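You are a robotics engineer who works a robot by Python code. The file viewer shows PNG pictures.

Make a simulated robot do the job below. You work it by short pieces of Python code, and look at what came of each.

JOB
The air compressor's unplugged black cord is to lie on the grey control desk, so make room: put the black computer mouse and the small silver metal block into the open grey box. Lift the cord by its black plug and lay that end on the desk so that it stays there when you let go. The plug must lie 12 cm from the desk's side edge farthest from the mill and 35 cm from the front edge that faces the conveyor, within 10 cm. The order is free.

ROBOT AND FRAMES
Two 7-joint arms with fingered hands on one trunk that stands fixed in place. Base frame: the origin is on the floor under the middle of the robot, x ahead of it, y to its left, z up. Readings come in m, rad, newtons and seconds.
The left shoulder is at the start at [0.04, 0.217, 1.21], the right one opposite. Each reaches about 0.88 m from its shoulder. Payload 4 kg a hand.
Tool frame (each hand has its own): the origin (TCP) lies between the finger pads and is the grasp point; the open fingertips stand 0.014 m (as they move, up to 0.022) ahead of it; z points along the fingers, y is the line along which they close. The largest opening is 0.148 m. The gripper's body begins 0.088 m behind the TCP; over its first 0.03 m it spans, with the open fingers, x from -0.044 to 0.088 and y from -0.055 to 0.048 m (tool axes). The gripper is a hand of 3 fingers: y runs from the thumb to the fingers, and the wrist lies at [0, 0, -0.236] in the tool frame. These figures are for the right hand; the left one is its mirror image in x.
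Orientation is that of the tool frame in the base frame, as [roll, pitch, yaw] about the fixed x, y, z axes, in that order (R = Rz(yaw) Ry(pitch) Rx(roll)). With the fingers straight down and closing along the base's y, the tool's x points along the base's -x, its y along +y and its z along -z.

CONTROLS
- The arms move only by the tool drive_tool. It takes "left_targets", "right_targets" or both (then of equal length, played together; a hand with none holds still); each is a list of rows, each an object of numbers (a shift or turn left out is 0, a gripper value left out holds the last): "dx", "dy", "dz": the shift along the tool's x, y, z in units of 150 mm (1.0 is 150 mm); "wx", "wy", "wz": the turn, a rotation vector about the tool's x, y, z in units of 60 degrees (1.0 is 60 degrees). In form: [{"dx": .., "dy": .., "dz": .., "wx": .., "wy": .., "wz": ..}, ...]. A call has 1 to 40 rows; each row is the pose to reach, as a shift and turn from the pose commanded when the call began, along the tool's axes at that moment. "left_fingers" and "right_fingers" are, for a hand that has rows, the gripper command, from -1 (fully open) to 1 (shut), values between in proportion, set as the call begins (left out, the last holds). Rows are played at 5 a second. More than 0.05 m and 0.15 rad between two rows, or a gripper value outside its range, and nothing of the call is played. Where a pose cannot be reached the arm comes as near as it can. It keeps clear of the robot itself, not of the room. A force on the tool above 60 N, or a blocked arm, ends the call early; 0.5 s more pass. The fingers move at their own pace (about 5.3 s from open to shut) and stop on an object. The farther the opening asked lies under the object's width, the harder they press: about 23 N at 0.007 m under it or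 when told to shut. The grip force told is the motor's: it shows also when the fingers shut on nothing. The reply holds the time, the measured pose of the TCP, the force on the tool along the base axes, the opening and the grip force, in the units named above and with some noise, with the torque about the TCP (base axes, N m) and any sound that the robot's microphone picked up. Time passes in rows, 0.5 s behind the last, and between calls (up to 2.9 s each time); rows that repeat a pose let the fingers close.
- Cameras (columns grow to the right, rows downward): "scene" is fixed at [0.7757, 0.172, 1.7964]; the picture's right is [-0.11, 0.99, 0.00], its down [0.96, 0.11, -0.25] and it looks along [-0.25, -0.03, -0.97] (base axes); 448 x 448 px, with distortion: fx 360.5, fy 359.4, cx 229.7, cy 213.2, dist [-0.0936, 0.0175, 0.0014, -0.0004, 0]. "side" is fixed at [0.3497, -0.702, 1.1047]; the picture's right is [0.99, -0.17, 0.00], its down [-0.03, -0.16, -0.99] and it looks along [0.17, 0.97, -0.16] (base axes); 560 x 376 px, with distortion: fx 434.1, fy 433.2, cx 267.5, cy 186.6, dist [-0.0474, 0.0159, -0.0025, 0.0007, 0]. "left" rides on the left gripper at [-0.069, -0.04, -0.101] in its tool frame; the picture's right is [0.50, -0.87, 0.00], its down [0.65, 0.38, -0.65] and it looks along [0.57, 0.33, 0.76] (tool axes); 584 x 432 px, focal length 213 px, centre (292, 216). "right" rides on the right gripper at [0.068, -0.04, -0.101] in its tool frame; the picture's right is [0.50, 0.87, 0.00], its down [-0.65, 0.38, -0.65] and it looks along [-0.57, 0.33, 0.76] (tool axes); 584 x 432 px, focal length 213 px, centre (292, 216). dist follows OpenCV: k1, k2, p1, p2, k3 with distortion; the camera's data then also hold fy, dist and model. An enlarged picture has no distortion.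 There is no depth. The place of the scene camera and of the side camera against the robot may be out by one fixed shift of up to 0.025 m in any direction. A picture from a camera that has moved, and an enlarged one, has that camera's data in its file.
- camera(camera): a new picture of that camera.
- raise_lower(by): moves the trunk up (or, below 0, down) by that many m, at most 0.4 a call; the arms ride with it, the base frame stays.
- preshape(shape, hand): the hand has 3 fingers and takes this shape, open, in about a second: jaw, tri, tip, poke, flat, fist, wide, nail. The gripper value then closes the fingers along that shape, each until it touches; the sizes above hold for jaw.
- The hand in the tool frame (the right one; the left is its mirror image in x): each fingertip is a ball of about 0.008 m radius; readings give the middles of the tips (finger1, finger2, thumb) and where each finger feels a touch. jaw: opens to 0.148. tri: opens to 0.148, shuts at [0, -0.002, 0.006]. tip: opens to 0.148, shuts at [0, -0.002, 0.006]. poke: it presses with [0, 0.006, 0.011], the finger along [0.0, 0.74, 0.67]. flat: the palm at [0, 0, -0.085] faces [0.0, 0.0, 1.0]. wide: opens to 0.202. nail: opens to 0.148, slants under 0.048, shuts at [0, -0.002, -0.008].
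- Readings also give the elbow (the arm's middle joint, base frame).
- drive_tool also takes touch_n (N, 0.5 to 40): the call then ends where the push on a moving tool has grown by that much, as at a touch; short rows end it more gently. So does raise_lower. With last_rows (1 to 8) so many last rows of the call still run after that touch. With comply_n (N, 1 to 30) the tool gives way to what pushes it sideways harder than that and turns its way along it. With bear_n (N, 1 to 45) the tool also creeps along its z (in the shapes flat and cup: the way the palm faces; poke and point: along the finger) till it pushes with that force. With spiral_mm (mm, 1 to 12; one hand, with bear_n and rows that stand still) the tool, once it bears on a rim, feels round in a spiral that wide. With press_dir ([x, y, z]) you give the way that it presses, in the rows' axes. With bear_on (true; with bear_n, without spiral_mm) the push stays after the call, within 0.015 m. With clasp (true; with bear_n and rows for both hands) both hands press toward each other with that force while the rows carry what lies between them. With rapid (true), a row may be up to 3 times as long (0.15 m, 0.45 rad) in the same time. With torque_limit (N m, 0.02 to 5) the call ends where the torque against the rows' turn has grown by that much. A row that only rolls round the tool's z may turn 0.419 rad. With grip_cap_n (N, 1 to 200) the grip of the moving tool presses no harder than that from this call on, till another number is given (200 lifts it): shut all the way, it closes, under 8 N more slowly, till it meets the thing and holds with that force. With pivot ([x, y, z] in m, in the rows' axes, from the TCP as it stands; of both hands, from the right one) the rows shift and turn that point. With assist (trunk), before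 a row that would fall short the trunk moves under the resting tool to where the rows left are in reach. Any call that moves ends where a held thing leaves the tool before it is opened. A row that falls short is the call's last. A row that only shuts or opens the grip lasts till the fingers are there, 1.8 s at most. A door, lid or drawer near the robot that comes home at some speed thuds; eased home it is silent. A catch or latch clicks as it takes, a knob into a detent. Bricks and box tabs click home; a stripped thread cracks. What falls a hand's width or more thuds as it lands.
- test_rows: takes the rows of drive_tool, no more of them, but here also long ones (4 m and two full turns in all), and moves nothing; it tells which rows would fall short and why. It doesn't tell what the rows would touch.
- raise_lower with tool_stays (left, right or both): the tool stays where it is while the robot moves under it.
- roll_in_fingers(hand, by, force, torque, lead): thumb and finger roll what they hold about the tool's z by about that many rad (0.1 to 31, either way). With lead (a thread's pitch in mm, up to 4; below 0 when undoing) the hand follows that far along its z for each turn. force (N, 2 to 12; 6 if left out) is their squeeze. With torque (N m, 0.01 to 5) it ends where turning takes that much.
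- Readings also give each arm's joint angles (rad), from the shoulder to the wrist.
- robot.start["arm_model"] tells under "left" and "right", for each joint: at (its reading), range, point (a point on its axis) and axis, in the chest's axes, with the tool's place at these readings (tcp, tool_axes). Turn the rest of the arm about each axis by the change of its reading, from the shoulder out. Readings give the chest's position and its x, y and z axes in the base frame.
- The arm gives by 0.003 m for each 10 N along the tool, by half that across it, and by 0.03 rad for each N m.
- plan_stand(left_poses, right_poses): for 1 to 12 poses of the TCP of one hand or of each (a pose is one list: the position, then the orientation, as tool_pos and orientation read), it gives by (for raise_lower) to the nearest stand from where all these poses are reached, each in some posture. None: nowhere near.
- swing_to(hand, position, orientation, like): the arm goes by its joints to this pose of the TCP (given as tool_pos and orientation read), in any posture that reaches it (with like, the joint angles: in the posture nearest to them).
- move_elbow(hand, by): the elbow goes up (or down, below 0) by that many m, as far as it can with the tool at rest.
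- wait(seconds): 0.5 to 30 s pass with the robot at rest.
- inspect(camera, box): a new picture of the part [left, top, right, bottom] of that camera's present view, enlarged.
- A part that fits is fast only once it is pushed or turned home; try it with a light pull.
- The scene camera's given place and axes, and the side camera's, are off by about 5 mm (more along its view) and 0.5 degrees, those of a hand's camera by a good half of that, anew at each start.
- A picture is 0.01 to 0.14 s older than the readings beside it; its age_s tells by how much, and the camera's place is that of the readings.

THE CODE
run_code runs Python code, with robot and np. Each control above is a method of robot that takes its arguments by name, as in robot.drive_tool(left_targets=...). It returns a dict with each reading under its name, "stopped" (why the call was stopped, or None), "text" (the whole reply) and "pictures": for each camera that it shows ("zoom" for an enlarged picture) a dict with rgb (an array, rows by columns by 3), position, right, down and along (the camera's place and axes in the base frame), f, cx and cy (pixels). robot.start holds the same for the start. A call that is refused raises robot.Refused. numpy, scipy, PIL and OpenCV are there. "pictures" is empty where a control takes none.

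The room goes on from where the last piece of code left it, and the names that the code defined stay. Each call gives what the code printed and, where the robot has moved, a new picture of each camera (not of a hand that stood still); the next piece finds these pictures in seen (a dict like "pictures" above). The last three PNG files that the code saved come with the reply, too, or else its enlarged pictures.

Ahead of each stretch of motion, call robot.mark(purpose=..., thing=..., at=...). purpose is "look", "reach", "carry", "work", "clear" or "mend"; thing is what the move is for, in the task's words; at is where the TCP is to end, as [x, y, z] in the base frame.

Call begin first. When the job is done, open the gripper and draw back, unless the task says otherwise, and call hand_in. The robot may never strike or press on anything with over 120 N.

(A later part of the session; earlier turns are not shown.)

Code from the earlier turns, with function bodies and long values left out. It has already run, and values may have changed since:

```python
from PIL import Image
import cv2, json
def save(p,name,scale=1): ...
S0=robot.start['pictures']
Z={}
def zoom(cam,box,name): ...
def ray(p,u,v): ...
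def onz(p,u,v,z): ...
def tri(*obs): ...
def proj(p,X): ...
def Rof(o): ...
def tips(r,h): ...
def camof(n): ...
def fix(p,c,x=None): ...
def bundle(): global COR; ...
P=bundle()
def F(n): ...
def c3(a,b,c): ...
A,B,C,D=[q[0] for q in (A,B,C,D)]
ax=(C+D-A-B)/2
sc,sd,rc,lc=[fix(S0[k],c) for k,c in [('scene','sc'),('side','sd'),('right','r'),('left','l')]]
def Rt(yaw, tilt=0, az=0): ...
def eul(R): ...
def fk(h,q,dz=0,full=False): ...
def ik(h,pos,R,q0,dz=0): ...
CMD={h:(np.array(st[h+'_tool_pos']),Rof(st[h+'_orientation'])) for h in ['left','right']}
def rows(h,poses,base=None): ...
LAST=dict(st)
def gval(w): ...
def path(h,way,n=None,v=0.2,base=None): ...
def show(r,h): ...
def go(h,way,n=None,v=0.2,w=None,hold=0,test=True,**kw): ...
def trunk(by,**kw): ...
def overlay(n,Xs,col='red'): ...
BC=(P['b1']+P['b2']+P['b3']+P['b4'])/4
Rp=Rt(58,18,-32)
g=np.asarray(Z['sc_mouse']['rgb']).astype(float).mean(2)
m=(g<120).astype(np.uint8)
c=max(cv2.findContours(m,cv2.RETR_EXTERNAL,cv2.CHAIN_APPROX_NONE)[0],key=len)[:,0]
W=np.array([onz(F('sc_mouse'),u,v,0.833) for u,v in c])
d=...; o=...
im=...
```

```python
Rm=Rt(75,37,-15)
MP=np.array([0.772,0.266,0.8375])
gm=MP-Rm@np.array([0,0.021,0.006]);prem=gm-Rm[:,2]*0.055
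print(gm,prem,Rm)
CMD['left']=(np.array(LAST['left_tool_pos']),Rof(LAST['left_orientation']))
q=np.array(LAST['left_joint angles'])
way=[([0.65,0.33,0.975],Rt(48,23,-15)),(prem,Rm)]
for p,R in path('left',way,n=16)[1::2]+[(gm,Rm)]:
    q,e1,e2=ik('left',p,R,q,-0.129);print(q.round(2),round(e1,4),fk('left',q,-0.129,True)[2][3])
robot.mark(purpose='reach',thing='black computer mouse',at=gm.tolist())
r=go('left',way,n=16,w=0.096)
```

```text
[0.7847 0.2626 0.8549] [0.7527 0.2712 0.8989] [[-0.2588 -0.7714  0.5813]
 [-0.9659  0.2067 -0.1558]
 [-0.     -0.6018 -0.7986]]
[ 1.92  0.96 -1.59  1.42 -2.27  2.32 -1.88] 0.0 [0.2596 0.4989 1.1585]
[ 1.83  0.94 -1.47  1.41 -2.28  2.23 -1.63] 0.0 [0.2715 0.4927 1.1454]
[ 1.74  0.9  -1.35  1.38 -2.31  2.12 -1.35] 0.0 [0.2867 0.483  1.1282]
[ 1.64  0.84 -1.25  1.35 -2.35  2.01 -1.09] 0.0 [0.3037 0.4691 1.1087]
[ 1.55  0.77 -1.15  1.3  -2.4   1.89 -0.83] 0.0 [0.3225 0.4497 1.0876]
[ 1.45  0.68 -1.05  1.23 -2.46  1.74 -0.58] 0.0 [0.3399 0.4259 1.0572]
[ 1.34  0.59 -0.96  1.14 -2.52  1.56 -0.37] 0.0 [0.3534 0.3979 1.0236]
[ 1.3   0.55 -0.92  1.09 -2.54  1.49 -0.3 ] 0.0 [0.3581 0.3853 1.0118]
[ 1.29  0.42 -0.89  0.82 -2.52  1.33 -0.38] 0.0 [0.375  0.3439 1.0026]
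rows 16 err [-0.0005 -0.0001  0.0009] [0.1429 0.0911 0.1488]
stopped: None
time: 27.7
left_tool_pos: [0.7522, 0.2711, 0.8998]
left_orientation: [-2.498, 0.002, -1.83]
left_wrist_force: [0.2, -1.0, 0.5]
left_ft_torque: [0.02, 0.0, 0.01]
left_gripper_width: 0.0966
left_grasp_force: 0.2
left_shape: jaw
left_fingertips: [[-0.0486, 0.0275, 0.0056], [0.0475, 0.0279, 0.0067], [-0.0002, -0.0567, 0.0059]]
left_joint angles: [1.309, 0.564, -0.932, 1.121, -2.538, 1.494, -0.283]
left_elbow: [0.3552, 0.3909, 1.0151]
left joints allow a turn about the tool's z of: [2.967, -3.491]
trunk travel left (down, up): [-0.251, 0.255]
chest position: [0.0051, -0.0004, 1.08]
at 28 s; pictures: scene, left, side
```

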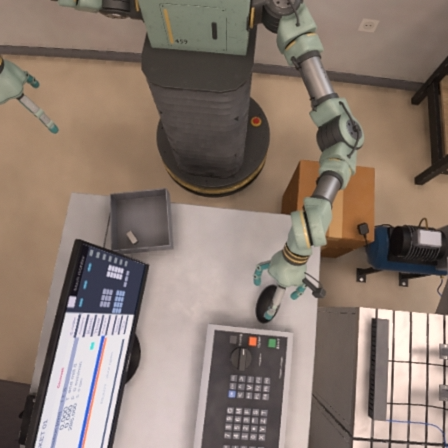

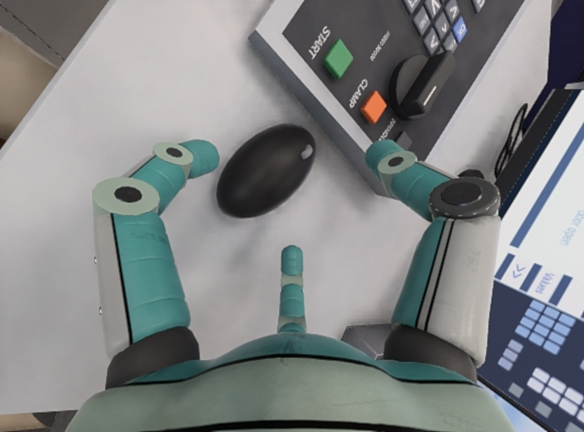

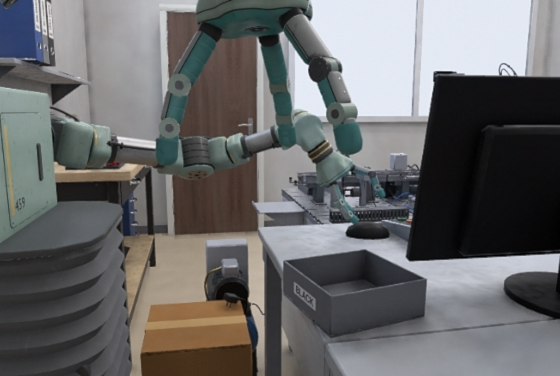

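```python
zoom('left',[180,100,360,235],'l_m')
hd=np.array([np.cos(np.radians(-14.9)),np.sin(np.radians(-14.9)),0]);lt=np.array([-hd[1],hd[0],0])
MC=np.array([0.7727,0.2657,0.833])
overlay('l_m',[MC+0.0555*np.cos(a)*hd+0.030*np.sin(a)*lt for a in np.linspace(0,2*np.pi,17)[:-1]]+[P['wheel']])
print(gm+np.array(LAST['left_fingertips'])@Rm.T)
```

```text
l_m (432, 584, 3) {'position': array([0.7412, 0.345 , 1.0035]), 'right': array([ 0.541 , -0.6607,  0.5205]), 'down': array([-0.8399, -0.4559,  0.2943]), 'along': array([ 0.0429, -0.5964, -0.8016]), 'f': 682.1, 'cx': 362.4, 'cy': 371.2, 'age_s': 0.111}
l_m [0.8263 0.2514 0.833 ] 432.1 102.8
l_m [0.8252 0.2636 0.833 ] 403.7 75.8
l_m [0.8161 0.2761 0.833 ] 355.9 70.3
l_m [0.8004 0.287  0.833 ] 294.2 90.0
l_m [0.7804 0.2947 0.833 ] 228.0 134.3
l_m [0.7593 0.2979 0.833 ] 169.9 196.9
l_m [0.7402 0.2963 0.833 ] 132.1 265.9
l_m [0.7261 0.29   0.833 ] 122.4 327.2
l_m [0.7191 0.28   0.833 ] 141.0 369.5
l_m [0.7202 0.2678 0.833 ] 182.3 386.9
l_m [0.7293 0.2553 0.833 ] 237.0 379.3
l_m [0.745  0.2444 0.833 ] 295.9 350.6
l_m [0.765  0.2367 0.833 ] 351.0 306.6
l_m [0.7861 0.2335 0.833 ] 396.2 253.7
l_m [0.8052 0.2351 0.833 ] 426.8 198.0
l_m [0.8193 0.2414 0.833 ] 439.6 145.6
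l_m [0.7993 0.2593 0.8574] 414.2 167.5
[[0.7793 0.3143 0.8339]
 [0.7548 0.2214 0.8328]
 [0.8319 0.2501 0.8843]]
at 28 s; pictures: l_m.png
```

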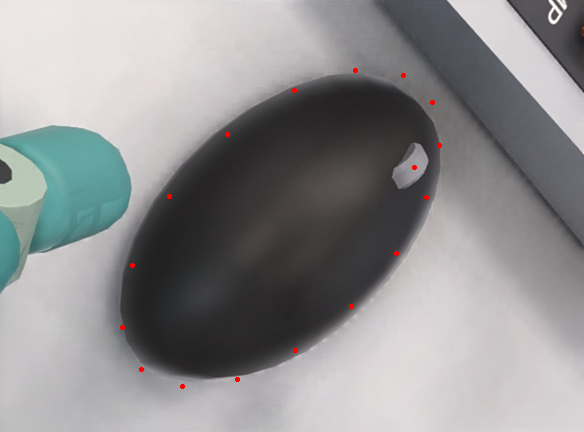

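```python
g2=gm+[-0.0005,0,0.0005]
r=go('left',[(g2,Rm)],n=8,touch_n=4)
print(tips(r,'left'))
if np.linalg.norm(np.array(r['left_tool_pos'])-g2)<0.005:
    r=go('left',[(CMD['left'][0]+[0,0,-0.003],Rm)],n=7,hold=3,w=0.046,grip_cap_n=15,test=False)
    print(tips(r,'left'))
```

```text
rows 8 err [0.0002 0.0013 0.0022] [0.1982 0.0764 0.1489]
stopped: None
time: 31.3
left_tool_pos: [0.7844, 0.2639, 0.8576]
left_orientation: [-2.498, 0.003, -1.83]
left_wrist_force: [-0.6, -0.3, 0.4]
left_ft_torque: [-0.02, 0.02, 0.0]
left_gripper_width: 0.0956
left_grasp_force: 0.0
left_shape: jaw
left_fingertips: [[-0.0486, 0.0275, 0.0056], [0.0478, 0.0277, 0.005], [-0.0002, -0.0567, 0.0059]]
left_joint angles: [1.293, 0.443, -0.918, 0.871, -2.51, 1.346, -0.356]
left_elbow: [0.3706, 0.35, 1.0043]
left joints allow a turn about the tool's z of: [2.793, -3.491]
trunk travel left (down, up): [-0.251, 0.255]
chest position: [0.0053, -0.0006, 1.0799]
[[0.7789 0.3157 0.8368]
 [0.7536 0.2227 0.8368]
 [0.8317 0.2515 0.8869]]
rows 10 err [-0.0006  0.0009  0.0023] [0.1429 0.0911 0.1488]
stopped: None
time: 35.3
left_tool_pos: [0.7836, 0.2635, 0.8547]
left_orientation: [-2.498, 0.002, -1.83]
left_wrist_force: [-0.4, -0.2, -0.2]
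left_mean force: [0.02, -0.03, 0.05]
left_ft_torque: [0.01, 0.0, 0.04]
left_gripper_width: 0.0548
left_grasp_force: 14.9
left_shape: jaw
left_fingertips: [[-0.0339, 0.0119, 0.0052], [0.0336, 0.012, 0.0053], [-0.0004, -0.0252, 0.0021]]
left_touch: [[-0.0291, 0.0122, 0.0062], [0.0296, 0.0117, 0.0062], [0.0002, -0.0215, 0.0068]]
left_joint angles: [1.286, 0.449, -0.918, 0.881, -2.512, 1.344, -0.349]
left_elbow: [0.3697, 0.3538, 1.0007]
left joints allow a turn about the tool's z of: [2.793, -3.491]
trunk travel left (down, up): [-0.251, 0.255]
chest position: [0.0054, -0.0005, 1.0799]
[[0.7861 0.2979 0.8435]
 [0.7688 0.2327 0.8432]
 [0.8044 0.2584 0.8681]]
at 35 s; pictures: scene, left, side
```

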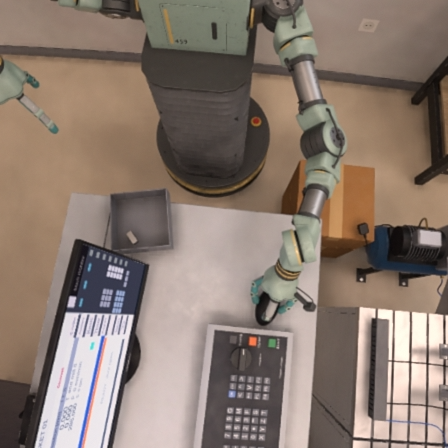

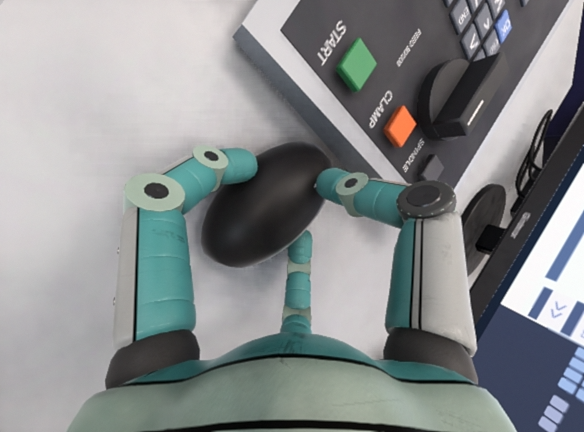

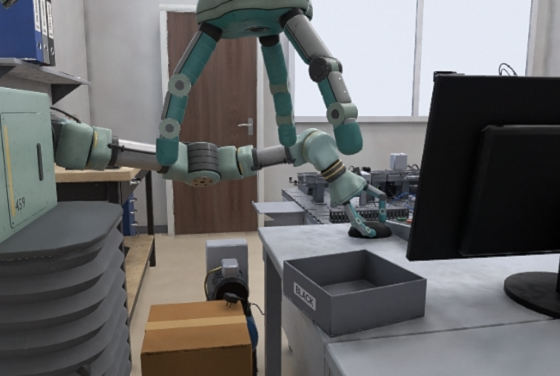

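```python
zoom('side',[325,195,418,257],'sd_m1')
bu=((P['b3']+P['b4'])-(P['b1']+P['b2']))*[1,1,0];bu/=np.linalg.norm(bu);bv=np.array([-bu[1],bu[0],0])
robot.mark(purpose='carry',thing='black computer mouse',at=[0.591,-0.096,0.858])
r=go('left',[(CMD['left'][0]+[-0.012,0.001,0.022],Rm)],n=5)
zoom('side',[325,195,418,257],'sd_m2');
```

```text
sd_m1 (375, 560, 3) {'position': array([ 0.3497, -0.702 ,  1.1047]), 'right': array([ 0.9858, -0.1679,  0.    ]), 'down': array([-0.0274, -0.1608, -0.9866]), 'along': array([ 0.1656,  0.9726, -0.1631]), 'f': 2587.8, 'cx': -343.1, 'cy': -49.7, 'age_s': 0.1}
rows 5 err [-0.0016  0.0011  0.0025] [ 0.058  -0.0049  0.0914]
stopped: None
time: 36.6
left_tool_pos: [0.7706, 0.2647, 0.8769]
left_orientation: [-2.496, 0.001, -1.831]
left_wrist_force: [0.9, 0.6, -1.5]
left_ft_torque: [-0.03, 0.0, -0.03]
left_gripper_width: 0.0547
left_grasp_force: 14.7
left_shape: jaw
left_fingertips: [[-0.0339, 0.0119, 0.0052], [0.0336, 0.012, 0.0053], [-0.0004, -0.0252, 0.0021]]
left_touch: [[-0.029, 0.0121, 0.0049], [0.0285, 0.0122, 0.0055], [0.0006, -0.021, 0.0066]]
left_joint angles: [1.3, 0.497, -0.935, 0.993, -2.524, 1.41, -0.307]
left_elbow: [0.3651, 0.3718, 1.0085]
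left joints allow a turn about the tool's z of: [2.793, -3.491]
trunk travel left (down, up): [-0.251, 0.255]
chest position: [0.0053, -0.0005, 1.0799]
sd_m2 (375, 560, 3) {'position': array([ 0.3497, -0.702 ,  1.1047]), 'right': array([ 0.9858, -0.1679,  0.    ]), 'down': array([-0.0274, -0.1608, -0.9866]), 'along': array([ 0.1656,  0.9726, -0.1631]), 'f': 2587.8, 'cx': -343.1, 'cy': -49.7, 'age_s': 0.099}
at 37 s; pictures: scene, left, side, sd_m1.png, sd_m2.png
```

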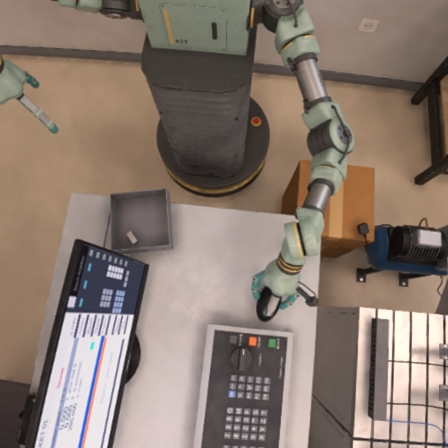

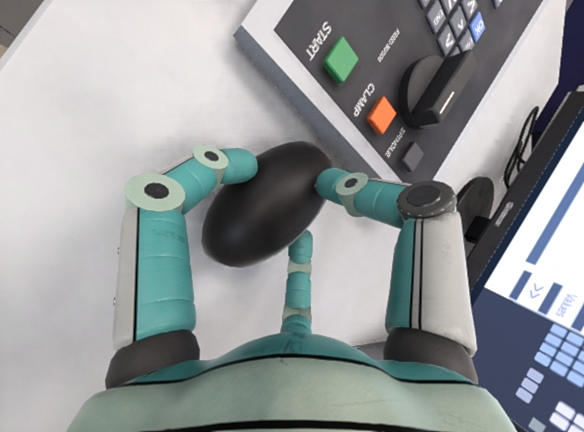

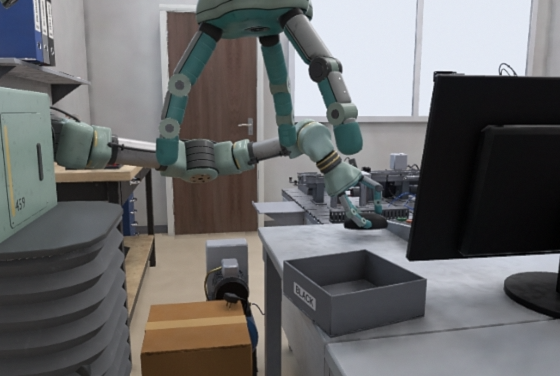

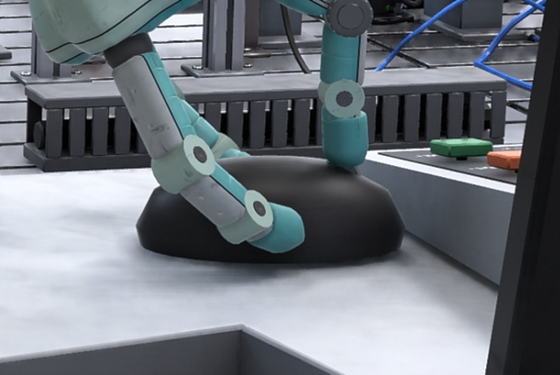

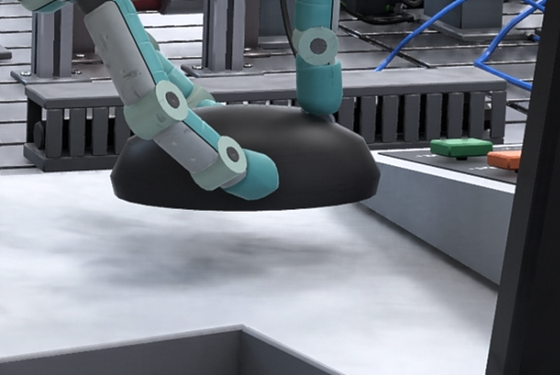

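```python
hb=np.degrees(np.arctan2(bu[1],bu[0]));Rq=Rt(90+hb,36,hb)
pm=BC-0.001*bu+0.001*bv;pm[2]=0.857;print(hb,pm)
way=[([0.745,0.24,0.92],Rt(77,37,-13)),([0.65,0.07,0.945],Rt(91,37,1)),(pm+[0.003,0.012,0.083],Rt(89+hb,36,hb-1)),(pm+[0,0,0.06],Rq),(pm+[0,0,0.035],Rq)]
q=np.array(LAST['left_joint angles'])
for p,R in path('left',way,n=20)[1::3]+[(pm,Rq)]:
    q,e1,e2=ik('left',p,R,q,-0.129);print(p,q.round(2),round(e1,4),fk('left',q,-0.129,True)[2][3])
robot.mark(purpose='carry',thing='black computer mouse',at=pm.tolist())
r=go('left',way,n=20)
```

```text
12.335592600809106 [ 0.5897 -0.0974  0.857 ]
[0.7645 0.2581 0.8905] [ 1.32  0.5  -0.95  1.02 -2.54  1.44 -0.28] 0.0 [0.3664 0.3693 1.0131]
[0.7226 0.2102 0.9302] [ 1.35  0.53 -1.01  1.34 -2.68  1.65 -0.02] 0.0 [0.3632 0.38   1.0238]
[0.682  0.1379 0.9417] [ 1.39  0.46 -1.1   1.54 -2.85  1.86  0.25] 0.0 [0.3769 0.3531 1.0327]
[0.6465 0.0621 0.945 ] [ 1.52  0.33 -1.32  1.61 -2.86  1.95  0.58] 0.0 [0.3952 0.3072 1.0698]
[ 0.6158 -0.0159  0.944 ] [ 1.6   0.14 -1.44  1.55 -2.86  2.04  0.78] 0.0 [0.406  0.2356 1.0958]
[ 0.5909 -0.0924  0.9329] [ 1.63 -0.09 -1.51  1.38 -2.86  2.09  0.92] 0.0 [0.4005 0.1522 1.1038]
[ 0.5897 -0.0974  0.892 ] [ 1.58 -0.11 -1.57  1.38 -2.86  2.02  1.  ] 0.0 [0.4004 0.1471 1.0822]
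[ 0.5897 -0.0974  0.857 ] [ 1.53 -0.11 -1.62  1.37 -2.86  1.95  1.07] 0.0 [0.3999 0.1465 1.0636]
rows 20 err [-0.0007  0.0022  0.0015] [ 0.22   -0.2028 -0.1436]
stopped: None
time: 41.6
left_tool_pos: [0.589, -0.0952, 0.8935]
left_orientation: [-2.509, 0.003, -1.358]
left_wrist_force: [0.4, -0.7, -1.3]
left_ft_torque: [0.0, 0.03, 0.0]
left_gripper_width: 0.0547
left_grasp_force: 15.1
left_shape: jaw
left_fingertips: [[-0.0339, 0.0119, 0.0052], [0.0336, 0.012, 0.0053], [-0.0004, -0.0252, 0.0021]]
left_touch: [[-0.0285, 0.0125, 0.0062], [0.0281, 0.0114, 0.0062], [0.0002, -0.0211, 0.0078]]
left_joint angles: [1.752, -0.112, -1.799, 1.415, -2.532, 1.773, 1.246]
left_elbow: [0.3932, 0.146, 1.1392]
left joints allow a turn about the tool's z of: [4.538, -1.92]
trunk travel left (down, up): [-0.251, 0.255]
chest position: [0.0044, -0.0017, 1.0798]
at 42 s; pictures: scene, left, side
```

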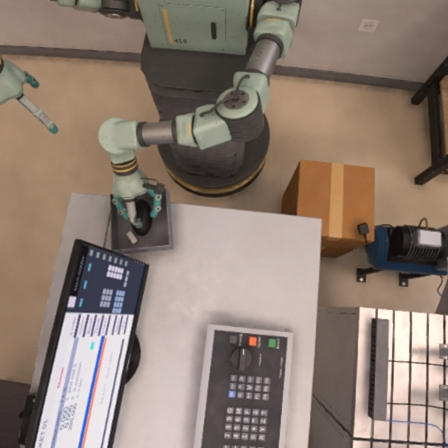

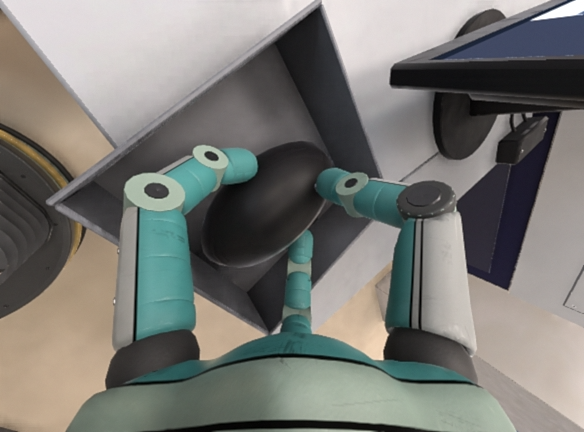

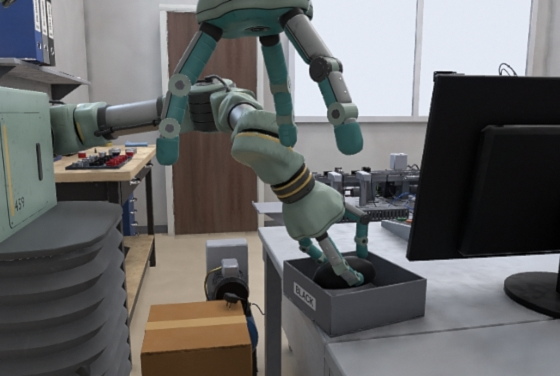

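```python
zoom('scene',[90,160,190,260],'sc_box3');zoom('side',[265,190,445,340],'sd_box3');
```

```text
sc_box3 (448, 448, 3) {'position': array([0.7757, 0.172 , 1.7964]), 'right': array([-0.1139,  0.9935,  0.    ]), 'down': array([ 0.9612,  0.1101, -0.2531]), 'along': array([-0.2514, -0.0288, -0.9674]), 'f': 1579.7, 'cx': 622.1, 'cy': 238.7, 'age_s': 0.111}
sd_box3 (375, 560, 3) {'position': array([ 0.3497, -0.702 ,  1.1047]), 'right': array([ 0.9858, -0.1679,  0.    ]), 'down': array([-0.0274, -0.1608, -0.9866]), 'along': array([ 0.1656,  0.9726, -0.1631]), 'f': 1066.2, 'cx': 62.1, 'cy': -8.4, 'age_s': 0.117}
at 42 s; pictures: sc_box3.png, sd_box3.png
```

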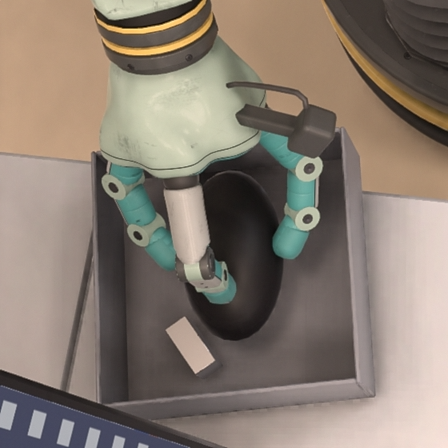

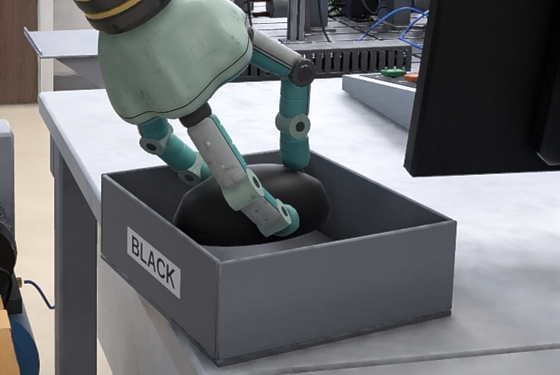

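```python
r=go('left',[(pm+[0.001,-0.001,-0.0005],Rq)],n=8,touch_n=3)
if r['left_tool_pos'][2]<0.864:
    robot.mark(purpose='clear',thing='black computer mouse',at=[0.585,-0.09,0.95])
    r=go('left',[CMD['left']],n=1,w=0.088,test=False)
```

```text
rows 8 err [0.0001 0.0018 0.0028] [ 0.22   -0.2028 -0.1436]
stopped: None
time: 43.9
left_tool_pos: [0.5908, -0.0966, 0.8593]
left_orientation: [-2.509, 0.003, -1.358]
left_wrist_force: [0.3, 0.2, -1.3]
left_ft_torque: [0.01, 0.01, 0.02]
left_gripper_width: 0.0547
left_grasp_force: 14.7
left_shape: jaw
left_fingertips: [[-0.0339, 0.0119, 0.0052], [0.0336, 0.012, 0.0053], [-0.0004, -0.0252, 0.0021]]
left_touch: [[-0.0284, 0.0126, 0.0067], [0.03, 0.0121, 0.0058], [0.0006, -0.0204, 0.0064]]
left_joint angles: [1.723, -0.133, -1.874, 1.395, -2.51, 1.688, 1.323]
left_elbow: [0.3953, 0.1409, 1.1227]
left joints allow a turn about the tool's z of: [4.538, -1.92]
trunk travel left (down, up): [-0.251, 0.255]
chest position: [0.0037, -0.003, 1.0786]
rows 1 err [0.0003 0.0018 0.0033] [ 0.22   -0.2028 -0.1436]
stopped: None
time: 45.7
left_tool_pos: [0.591, -0.0966, 0.8598]
left_orientation: [-2.509, 0.003, -1.358]
left_wrist_force: [1.1, -0.4, 1.0]
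left_mean force: [0.1, -0.04, -0.05]
left_ft_torque: [-0.03, 0.03, 0.02]
left_gripper_width: 0.0874
left_grasp_force: 0.1
left_shape: jaw
left_fingertips: [[-0.0446, 0.0251, 0.0052], [0.0448, 0.0246, 0.0059], [-0.0008, -0.0518, 0.0064]]
left_touch: [-, [0.0435, 0.0297, 0.0147], -]
left_joint angles: [1.723, -0.133, -1.874, 1.395, -2.51, 1.686, 1.323]
left_elbow: [0.3946, 0.138, 1.1242]
left joints allow a turn about the tool's z of: [4.538, -1.92]
trunk travel left (down, up): [-0.251, 0.255]
chest position: [0.0036, -0.0029, 1.0787]
at 46 s; pictures: scene, left, side
```

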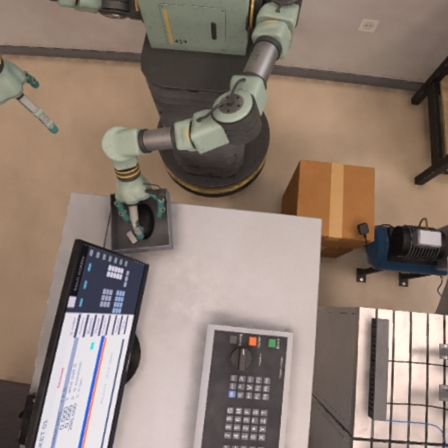

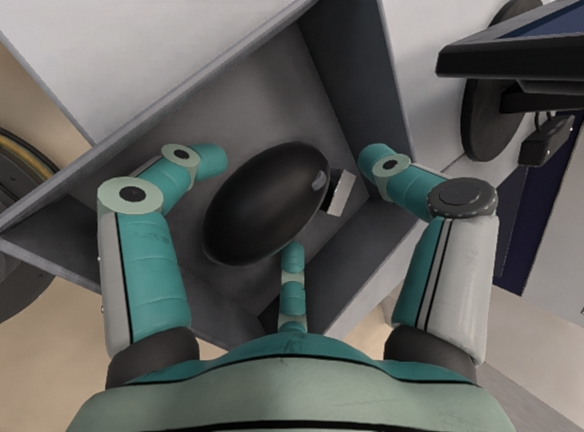

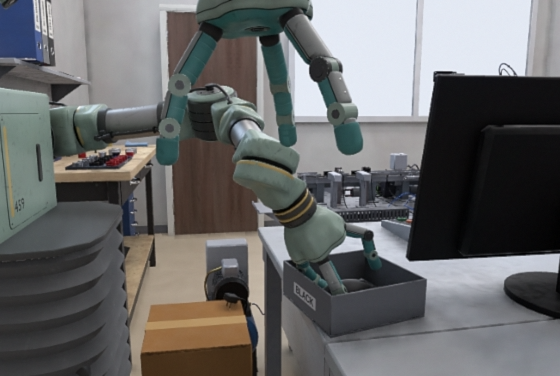

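```python
e1=ax/np.linalg.norm(ax);e2=np.cross([0,0,1],e1);e2/=np.linalg.norm(e2);e3=np.cross(e1,e2)
PC=(A+B+C+D)/4-0.009*e3;print(PC)
Rg=Rt(90+23.4,17,23.4)
gpl=PC-Rg@np.array([0,0.014,0.006]);prep=gpl-Rg[:,2]*0.06;print(gpl,prep)
up=(np.array([0.588,-0.096,0.935]),Rq)
way=[([0.575,-0.03,0.96],Rt(103,34,13)),([0.53,0.30,0.95],Rt(108,26,18)),([0.48,0.55,0.86],Rt(112,20,22)),([0.455,0.612,0.70],Rg),(prep,Rg)]
ps=[up]+path('left',way,n=26,base=up)+[(gpl,Rg)]
print(robot.test_rows(left_targets=rows('left',ps))['text'])
q=np.array(LAST['left_joint angles'])
for p,R in ps[::3]:
    q,e_,_=ik('left',p,R,q,-0.129);print(p,q.round(2),round(e_,4),fk('left',q,-0.129,True)[2][3])
if 'every row is in reach' in robot.test_rows(left_targets=rows('left',ps))['text']:
    robot.mark(purpose='clear',thing='black computer mouse',at=up[0].tolist())
    r=go('left',[up],n=5)
    robot.mark(purpose='reach',thing='black plug',at=gpl.tolist())
    r=go('left',way,n=26,w=0.07)
```

```text
[0.4628 0.6216 0.5321]
[0.4735 0.6262 0.542 ] [0.4574 0.6192 0.5993]
every row is in reach
left fingertips at the last pose, as now bent (base frame): [[0.436, 0.66, 0.531], [0.471, 0.578, 0.531], [0.521, 0.648, 0.554]]
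[ 0.588 -0.096  0.935] [ 1.85 -0.12 -1.81  1.38 -2.41  1.75  1.22] 0.0 [0.3873 0.1421 1.1721]
[ 0.5767 -0.0398  0.9591] [ 1.91  0.04 -1.79  1.56 -2.38  1.78  1.21] 0.0 [0.3878 0.2004 1.1957]
[0.5587 0.0837 0.9587] [ 1.94  0.37 -1.8   1.85 -2.35  1.77  1.2 ] 0.0 [0.3704 0.3207 1.2001]
[0.5433 0.2075 0.9547] [ 1.97  0.7  -1.84  1.99 -2.32  1.73  1.06] 0.0 [0.3188 0.4279 1.1891]
[0.5249 0.3307 0.9469] [ 2.01  1.   -1.89  2.   -2.27  1.68  0.81] 0.0 [0.2444 0.508  1.1658]
[0.5033 0.4497 0.9168] [ 2.01  1.25 -1.95  1.89 -2.24  1.61  0.52] 0.0 [0.1737 0.5535 1.1304]
[0.4786 0.5542 0.8554] [ 1.92  1.4  -2.    1.69 -2.16  1.44  0.3 ] 0.0 [0.13   0.5707 1.0996]
[0.4575 0.6038 0.7437] [ 1.67  1.39 -2.06  1.49 -1.99  1.07  0.3 ] 0.0 [0.1348 0.57   1.0747]
[0.4559 0.6185 0.627 ] [ 1.3   1.23 -2.03  1.23 -1.75  0.69  0.32] 0.0 [0.179  0.5511 1.0277]
[0.4735 0.6262 0.542 ] [ 0.97  1.   -1.82  0.79 -1.43  0.61 -0.01] 0.0 [0.2192 0.5081 0.9498]
rows 5 err [0.0004 0.002  0.0004] [ 0.22   -0.2028 -0.1436]
stopped: None
time: 47.4
left_tool_pos: [0.5884, -0.094, 0.9354]
left_orientation: [-2.509, 0.003, -1.358]
left_wrist_force: [0.5, -0.1, -0.9]
left_ft_torque: [0.02, 0.03, -0.01]
left_gripper_width: 0.088
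left_grasp_force: 0.0
left_shape: jaw
left_fingertips: [[-0.0446, 0.0251, 0.0052], [0.0451, 0.026, 0.0061], [-0.0008, -0.0518, 0.0064]]
left_joint angles: [1.866, -0.112, -1.808, 1.408, -2.409, 1.754, 1.227]
left_elbow: [0.3874, 0.1471, 1.1762]
left joints allow a turn about the tool's z of: [4.363, -2.094]
trunk travel left (down, up): [-0.251, 0.255]
chest position: [0.0037, -0.0028, 1.0787]
rows 26 err [0.0003 0.001  0.0004] [ 0.0884 -0.2044 -0.035 ]
stopped: None
time: 53.7
left_tool_pos: [0.4577, 0.6202, 0.5997]
left_orientation: [-2.841, 0.0, -1.163]
left_wrist_force: [0.7, -0.4, 0.7]
left_ft_torque: [-0.02, -0.04, 0.02]
left_gripper_width: 0.0705
left_grasp_force: 0.2
left_shape: jaw
left_fingertips: [[-0.037, 0.0218, 0.0066], [0.0372, 0.021, 0.0055], [0.0003, -0.0432, 0.007]]
left_joint angles: [1.258, 1.18, -2.084, 1.159, -1.658, 0.593, 0.316]
left_elbow: [0.1908, 0.5472, 1.0176]
left joints allow a turn about the tool's z of: [3.316, -2.618]
trunk travel left (down, up): [-0.251, 0.255]
chest position: [0.0029, 0.0006, 1.081]
at 54 s; pictures: scene, left, side
```

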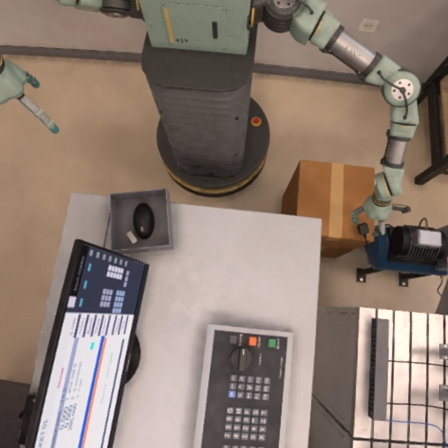

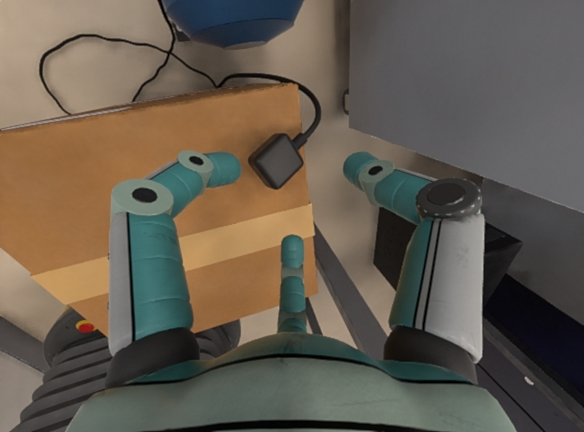

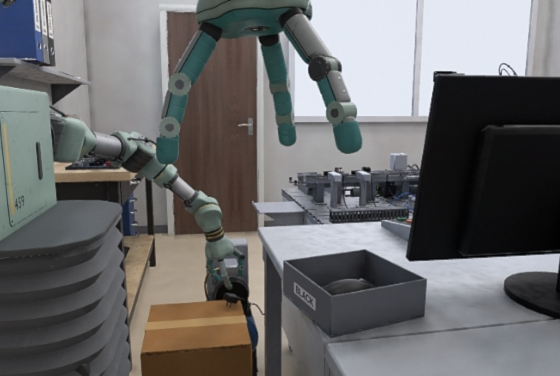

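```python
zoom('left',[225,110,345,200],'l_p3');overlay('l_p3',[A,B,C,D,[0.4932,0.6352,0.5209]])
zoom('left',[20,0,340,170],'l_c3')
zoom('side',[180,240,300,320],'sd_p3');overlay('sd_p3',[A,B,C,D]+list(tips(LAST,'left')))
```

```text
l_p3 (432, 584, 3) {'position': array([0.4379, 0.6845, 0.7091]), 'right': array([ 0.9575, -0.1315,  0.2569]), 'down': array([-0.2505, -0.8205,  0.5138]), 'along': array([ 0.1433, -0.5563, -0.8185]), 'f': 1023.2, 'cx': 325.6, 'cy': 508.8, 'age_s': 0.112}
l_p3 [0.4575 0.6038 0.5461] 260.7 391.1
l_p3 [0.4461 0.6299 0.5464] 166.1 265.2
l_p3 [0.4738 0.6421 0.535 ] 303.1 138.9
l_p3 [0.4854 0.6155 0.5347] 383.8 273.7
l_p3 [0.4932 0.6352 0.5209] 390.6 139.8
l_c3 (432, 584, 3) {'position': array([0.4379, 0.6845, 0.7091]), 'right': array([ 0.9575, -0.1315,  0.2569]), 'down': array([-0.2505, -0.8205,  0.5138]), 'along': array([ 0.1433, -0.5563, -0.8185]), 'f': 389.0, 'cx': 496.4, 'cy': 394.2, 'age_s': 0.112}
sd_p3 (375, 560, 3) {'position': array([ 0.3497, -0.702 ,  1.1047]), 'right': array([ 0.9858, -0.1679,  0.    ]), 'down': array([-0.0274, -0.1608, -0.9866]), 'along': array([ 0.1656,  0.9726, -0.1631]), 'f': 2003.6, 'cx': 408.1, 'cy': -247.3, 'age_s': 0.112}
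sd_p3 [0.4575 0.6038 0.5461] 232.1 261.3
sd_p3 [0.4461 0.6299 0.5464] 212.7 246.7
sd_p3 [0.4738 0.6421 0.535 ] 250.8 252.2
sd_p3 [0.4854 0.6155 0.5347] 270.9 266.9
sd_p3 [0.4257 0.6467 0.5869] 180.9 184.7
sd_p3 [0.4555 0.5787 0.5882] 231.3 217.7
sd_p3 [0.4976 0.6371 0.6058] 283.8 157.7
at 54 s; pictures: l_p3.png, l_c3.png, sd_p3.png
```

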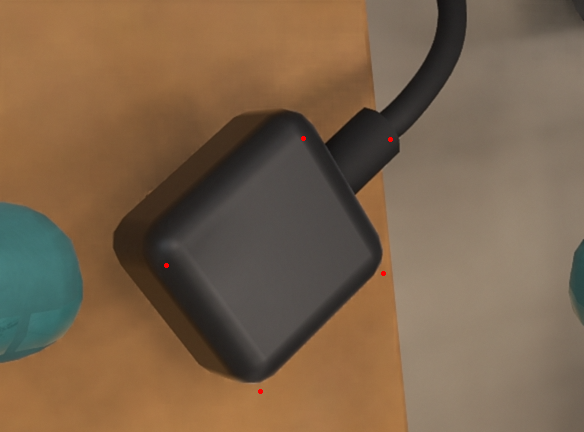

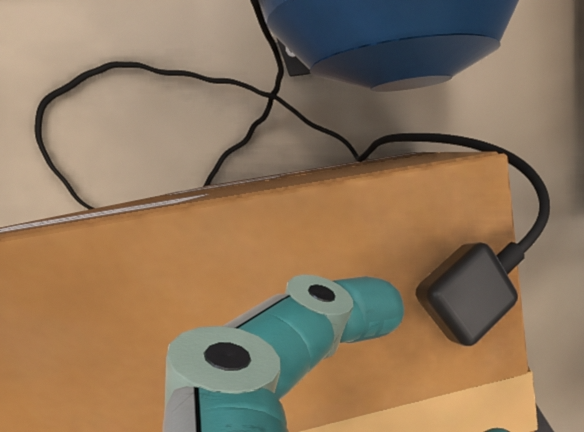

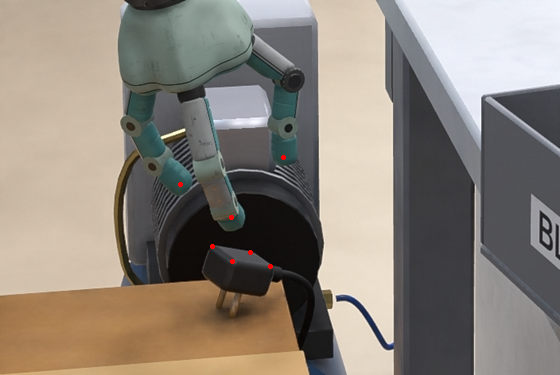

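```python
PC2=PC+[-0.0004,0.0025,-0.0005]
gpl=PC2-Rg@np.array([0,0.013,0.006])-[0.0003,0.001,0.001]
robot.mark(purpose='reach',thing='black plug',at=gpl.tolist())
r=go('left',[(gpl,Rg)],n=7)
print(tips(r,'left'),PC2)
zoom('left',[200,110,380,280],'l_p4');zoom('side',[180,250,300,330],'sd_p4');
```

```text
rows 7 err [0.0002 0.0019 0.0032] [-0.0168 -0.2499 -0.0348]
stopped: None
time: 55.4
left_tool_pos: [0.4721, 0.6292, 0.5434]
left_orientation: [-2.841, -0.002, -1.163]
left_wrist_force: [-0.1, 0.4, 0.0]
left_ft_torque: [0.01, 0.02, 0.02]
left_gripper_width: 0.0705
left_grasp_force: 0.0
left_shape: jaw
left_fingertips: [[-0.037, 0.0218, 0.0066], [0.0372, 0.021, 0.0055], [0.0003, -0.0432, 0.007]]
left_joint angles: [1.016, 1.016, -1.92, 0.819, -1.356, 0.557, -0.003]
left_elbow: [0.218, 0.5095, 0.9621]
left joints allow a turn about the tool's z of: [2.967, -3.316]
trunk travel left (down, up): [-0.251, 0.255]
chest position: [0.0031, 0.0005, 1.081]
[[0.4401 0.6557 0.5306]
 [0.4699 0.5877 0.532 ]
 [0.512  0.6461 0.5495]] [0.4624 0.6241 0.5316]
l_p4 (432, 584, 3) {'position': array([0.4515, 0.6945, 0.6501]), 'right': array([ 0.9578, -0.1302,  0.2563]), 'down': array([-0.2491, -0.8207,  0.5142]), 'along': array([ 0.1435, -0.5563, -0.8185]), 'f': 541.7, 'cx': 297.1, 'cy': 269.4, 'age_s': 0.107}
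sd_p4 (375, 560, 3) {'position': array([ 0.3497, -0.702 ,  1.1047]), 'right': array([ 0.9858, -0.1679,  0.    ]), 'down': array([-0.0274, -0.1608, -0.9866]), 'along': array([ 0.1656,  0.9726, -0.1631]), 'f': 1999.4, 'cx': 408.0, 'cy': -293.3, 'age_s': 0.106}
at 55 s; pictures: scene, left, side, l_p4.png, sd_p4.png
```

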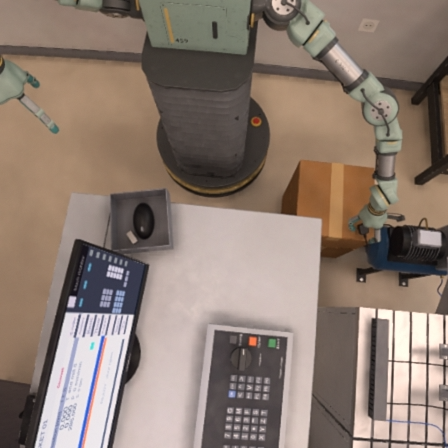

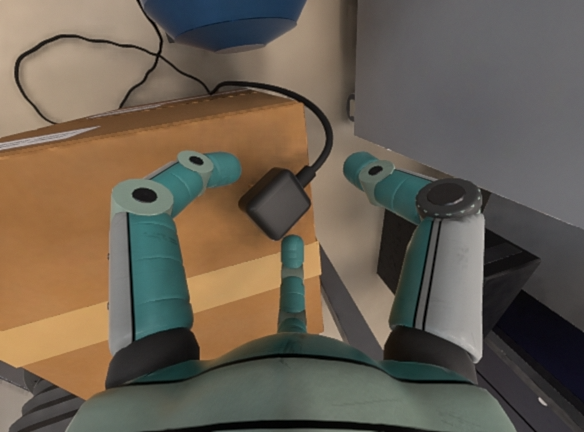

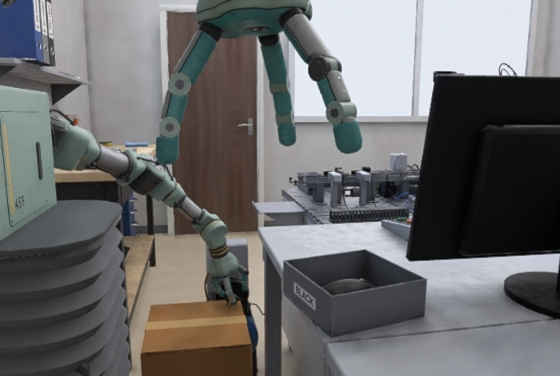

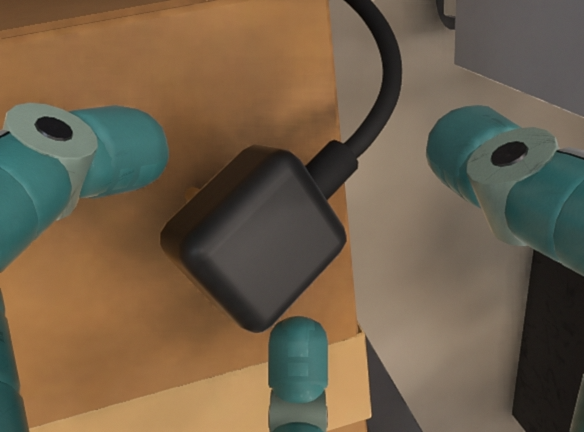

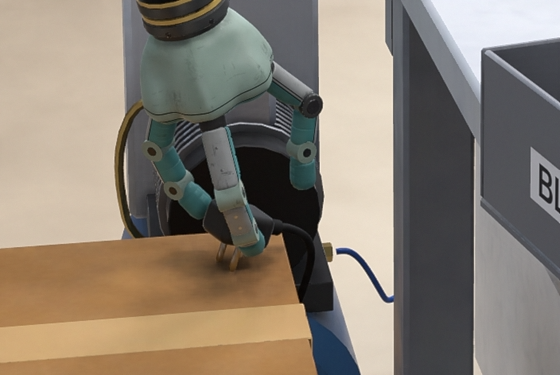

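```python
r=go('left',[(gpl+[0.0005,0,-0.002],Rg)],n=4,hold=7,w=0.014,grip_cap_n=18,test=False)
print(tips(r,'left'))
zoom('left',[200,110,380,280],'l_p5');zoom('side',[180,250,300,330],'sd_p5');
```

```text
rows 11 err [0.0005 0.0026 0.0014] [ 0.0884 -0.2044 -0.035 ]
stopped: None
time: 59.2
left_tool_pos: [0.4729, 0.6299, 0.5396]
left_orientation: [-2.841, 0.0, -1.163]
left_wrist_force: [0.2, -0.4, 0.5]
left_mean force: [-0.08, -0.02, 0.12]
left_ft_torque: [0.01, -0.02, -0.03]
left_gripper_width: 0.0323
left_grasp_force: 17.9
left_shape: jaw
left_fingertips: [[-0.0221, 0.0073, 0.0044], [0.023, 0.0077, 0.0045], [0.0, -0.0111, 0.0005]]
left_touch: [[-0.0176, 0.0068, 0.0041], [0.0187, 0.0065, 0.004], [0.0006, -0.0091, 0.0091]]
left_joint angles: [1.002, 1.004, -1.908, 0.794, -1.34, 0.56, -0.024]
left_elbow: [0.2222, 0.5108, 0.9552]
left joints allow a turn about the tool's z of: [2.967, -3.316]
trunk travel left (down, up): [-0.251, 0.255]
chest position: [0.0031, 0.0006, 1.081]
[[0.4589 0.6479 0.5332]
 [0.4765 0.6064 0.533 ]
 [0.4828 0.6342 0.5424]]
l_p5 (432, 584, 3) {'position': array([0.4526, 0.6946, 0.6473]), 'right': array([ 0.9577, -0.1291,  0.2573]), 'down': array([-0.2486, -0.8216,  0.513 ]), 'along': array([ 0.1452, -0.5553, -0.8188]), 'f': 541.7, 'cx': 297.1, 'cy': 269.4, 'age_s': 0.111}
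sd_p5 (375, 560, 3) {'position': array([ 0.3497, -0.702 ,  1.1047]), 'right': array([ 0.9858, -0.1679,  0.    ]), 'down': array([-0.0274, -0.1608, -0.9866]), 'along': array([ 0.1656,  0.9726, -0.1631]), 'f': 1999.4, 'cx': 408.0, 'cy': -293.3, 'age_s': 0.111}
at 59 s; pictures: scene, left, side, l_p5.png, sd_p5.png
```

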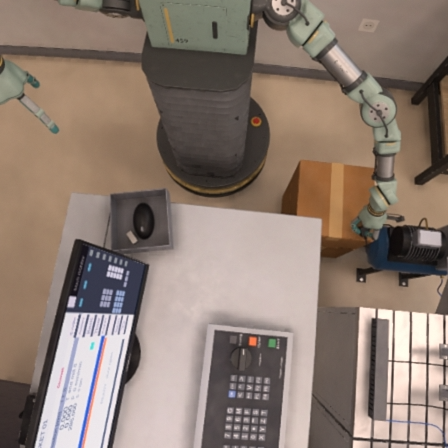

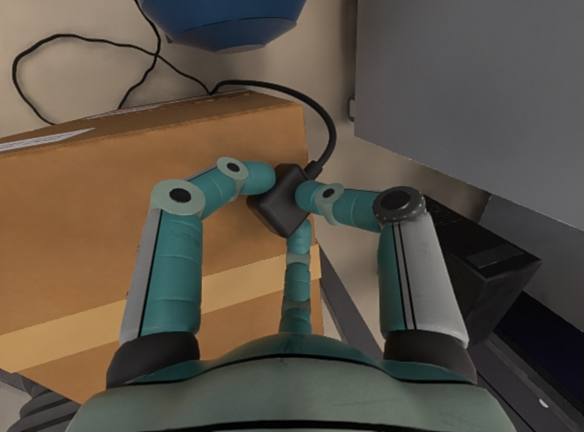

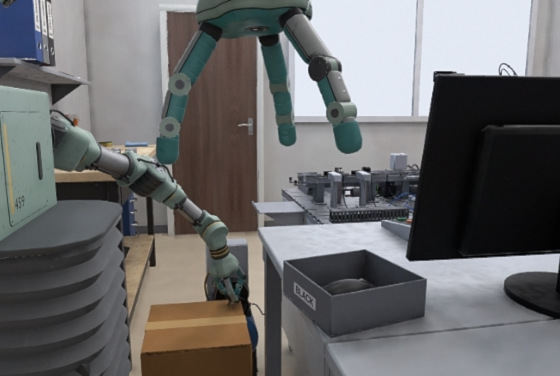

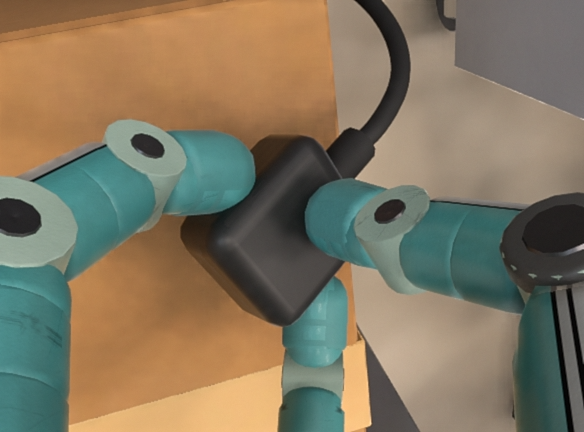

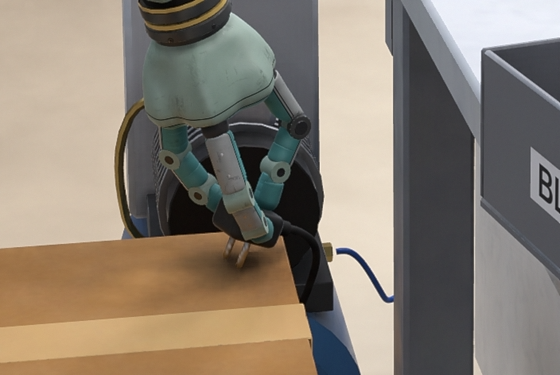

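```python
robot.mark(purpose='carry',thing='black plug',at=[0.645,0.05,0.865])
r=go('left',[([0.478,0.632,0.62],Rg),([0.51,0.625,0.82],Rt(122,18,28)),([0.58,0.54,0.93],Rt(138,20,36))],n=20)
zoom('side',[150,130,420,376],'sd_p6');
```

```text
rows 20 err [-0.0006 -0.0002  0.002 ] [ 0.0335 -0.0957 -0.089 ]
stopped: None
time: 63.7
left_tool_pos: [0.5794, 0.5398, 0.932]
left_orientation: [-2.798, -0.072, -0.747]
left_wrist_force: [0.1, 0.7, -0.7]
left_ft_torque: [-0.01, 0.03, 0.03]
left_gripper_width: 0.0316
left_grasp_force: 17.9
left_shape: jaw
left_fingertips: [[-0.0235, 0.0076, 0.0034], [0.0228, 0.0089, 0.0043], [0.0006, -0.0133, 0.0023]]
left_touch: [[-0.018, 0.0081, 0.0042], [0.0188, 0.009, 0.0043], [-0.0001, -0.0082, 0.0071]]
left_joint angles: [2.039, 1.04, -2.089, 1.306, -2.039, 1.539, 0.627]
left_elbow: [0.2336, 0.5173, 1.1616]
left joints allow a turn about the tool's z of: [3.665, -2.443]
trunk travel left (down, up): [-0.251, 0.255]
chest position: [0.0048, 0.0001, 1.0795]
sd_p6 (375, 560, 3) {'position': array([ 0.3497, -0.702 ,  1.1047]), 'right': array([ 0.9858, -0.1679,  0.    ]), 'down': array([-0.0274, -0.1608, -0.9866]), 'along': array([ 0.1656,  0.9726, -0.1631]), 'f': 652.0, 'cx': 253.2, 'cy': 85.2, 'age_s': 0.099}
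at 64 s; pictures: scene, left, side, sd_p6.png
```

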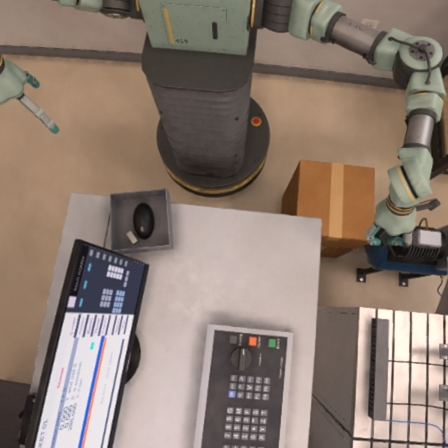

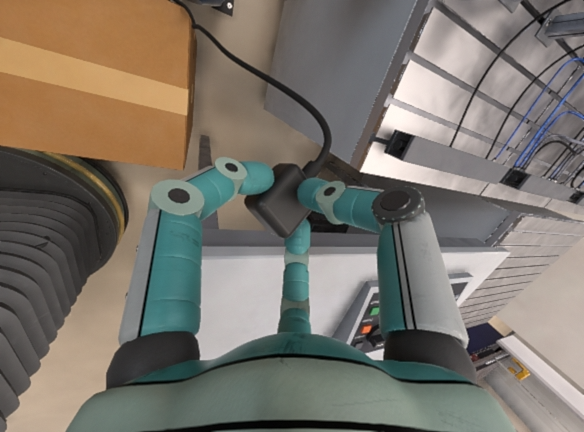

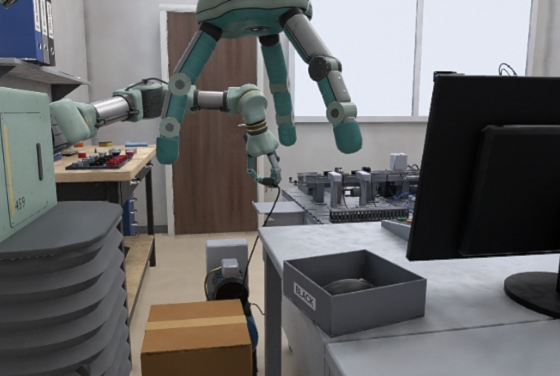

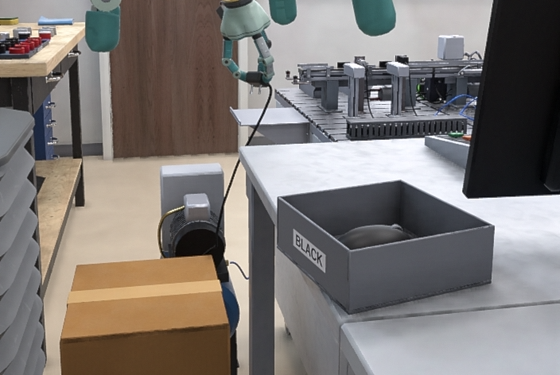

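```python
r=go('left',[([0.66,0.45,0.925],Rt(147,21,42)),([0.695,0.35,0.90],Rt(155,21,48)),([0.685,0.20,0.888],Rt(165,20,55))],n=19)
zoom('scene',[230,170,448,388],'sc_p7');
```

```text
rows 19 err [-0.0002 -0.0007  0.0027] [ 0.3275  0.0987 -0.0631]
stopped: None
time: 68.3
left_tool_pos: [0.6848, 0.1993, 0.8907]
left_orientation: [-2.807, -0.114, -0.283]
left_wrist_force: [-0.7, 1.1, -1.1]
left_ft_torque: [0.11, 0.04, 0.04]
left_gripper_width: 0.032
left_grasp_force: 18.0
left_shape: jaw
left_fingertips: [[-0.0233, 0.0069, 0.0036], [0.0228, 0.0072, 0.0046], [-0.0006, -0.0115, 0.001]]
left_touch: [[-0.018, 0.0069, 0.0047], [0.0177, 0.0072, 0.0038], [-0.0005, -0.0095, 0.0082]]
left_joint angles: [1.791, 0.237, -1.981, 0.951, -2.072, 1.723, 1.475]
left_elbow: [0.3956, 0.2768, 1.1512]
left joints allow a turn about the tool's z of: [4.538, -1.571]
trunk travel left (down, up): [-0.251, 0.255]
chest position: [0.0054, -0.0006, 1.0799]
sc_p7 (448, 448, 3) {'position': array([0.7757, 0.172 , 1.7964]), 'right': array([-0.1139,  0.9935,  0.    ]), 'down': array([ 0.9612,  0.1101, -0.2531]), 'along': array([-0.2514, -0.0288, -0.9674]), 'f': 700.2, 'cx': -0.7, 'cy': 88.1, 'age_s': 0.125}
at 69 s; pictures: scene, left, side, sc_p7.png
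```

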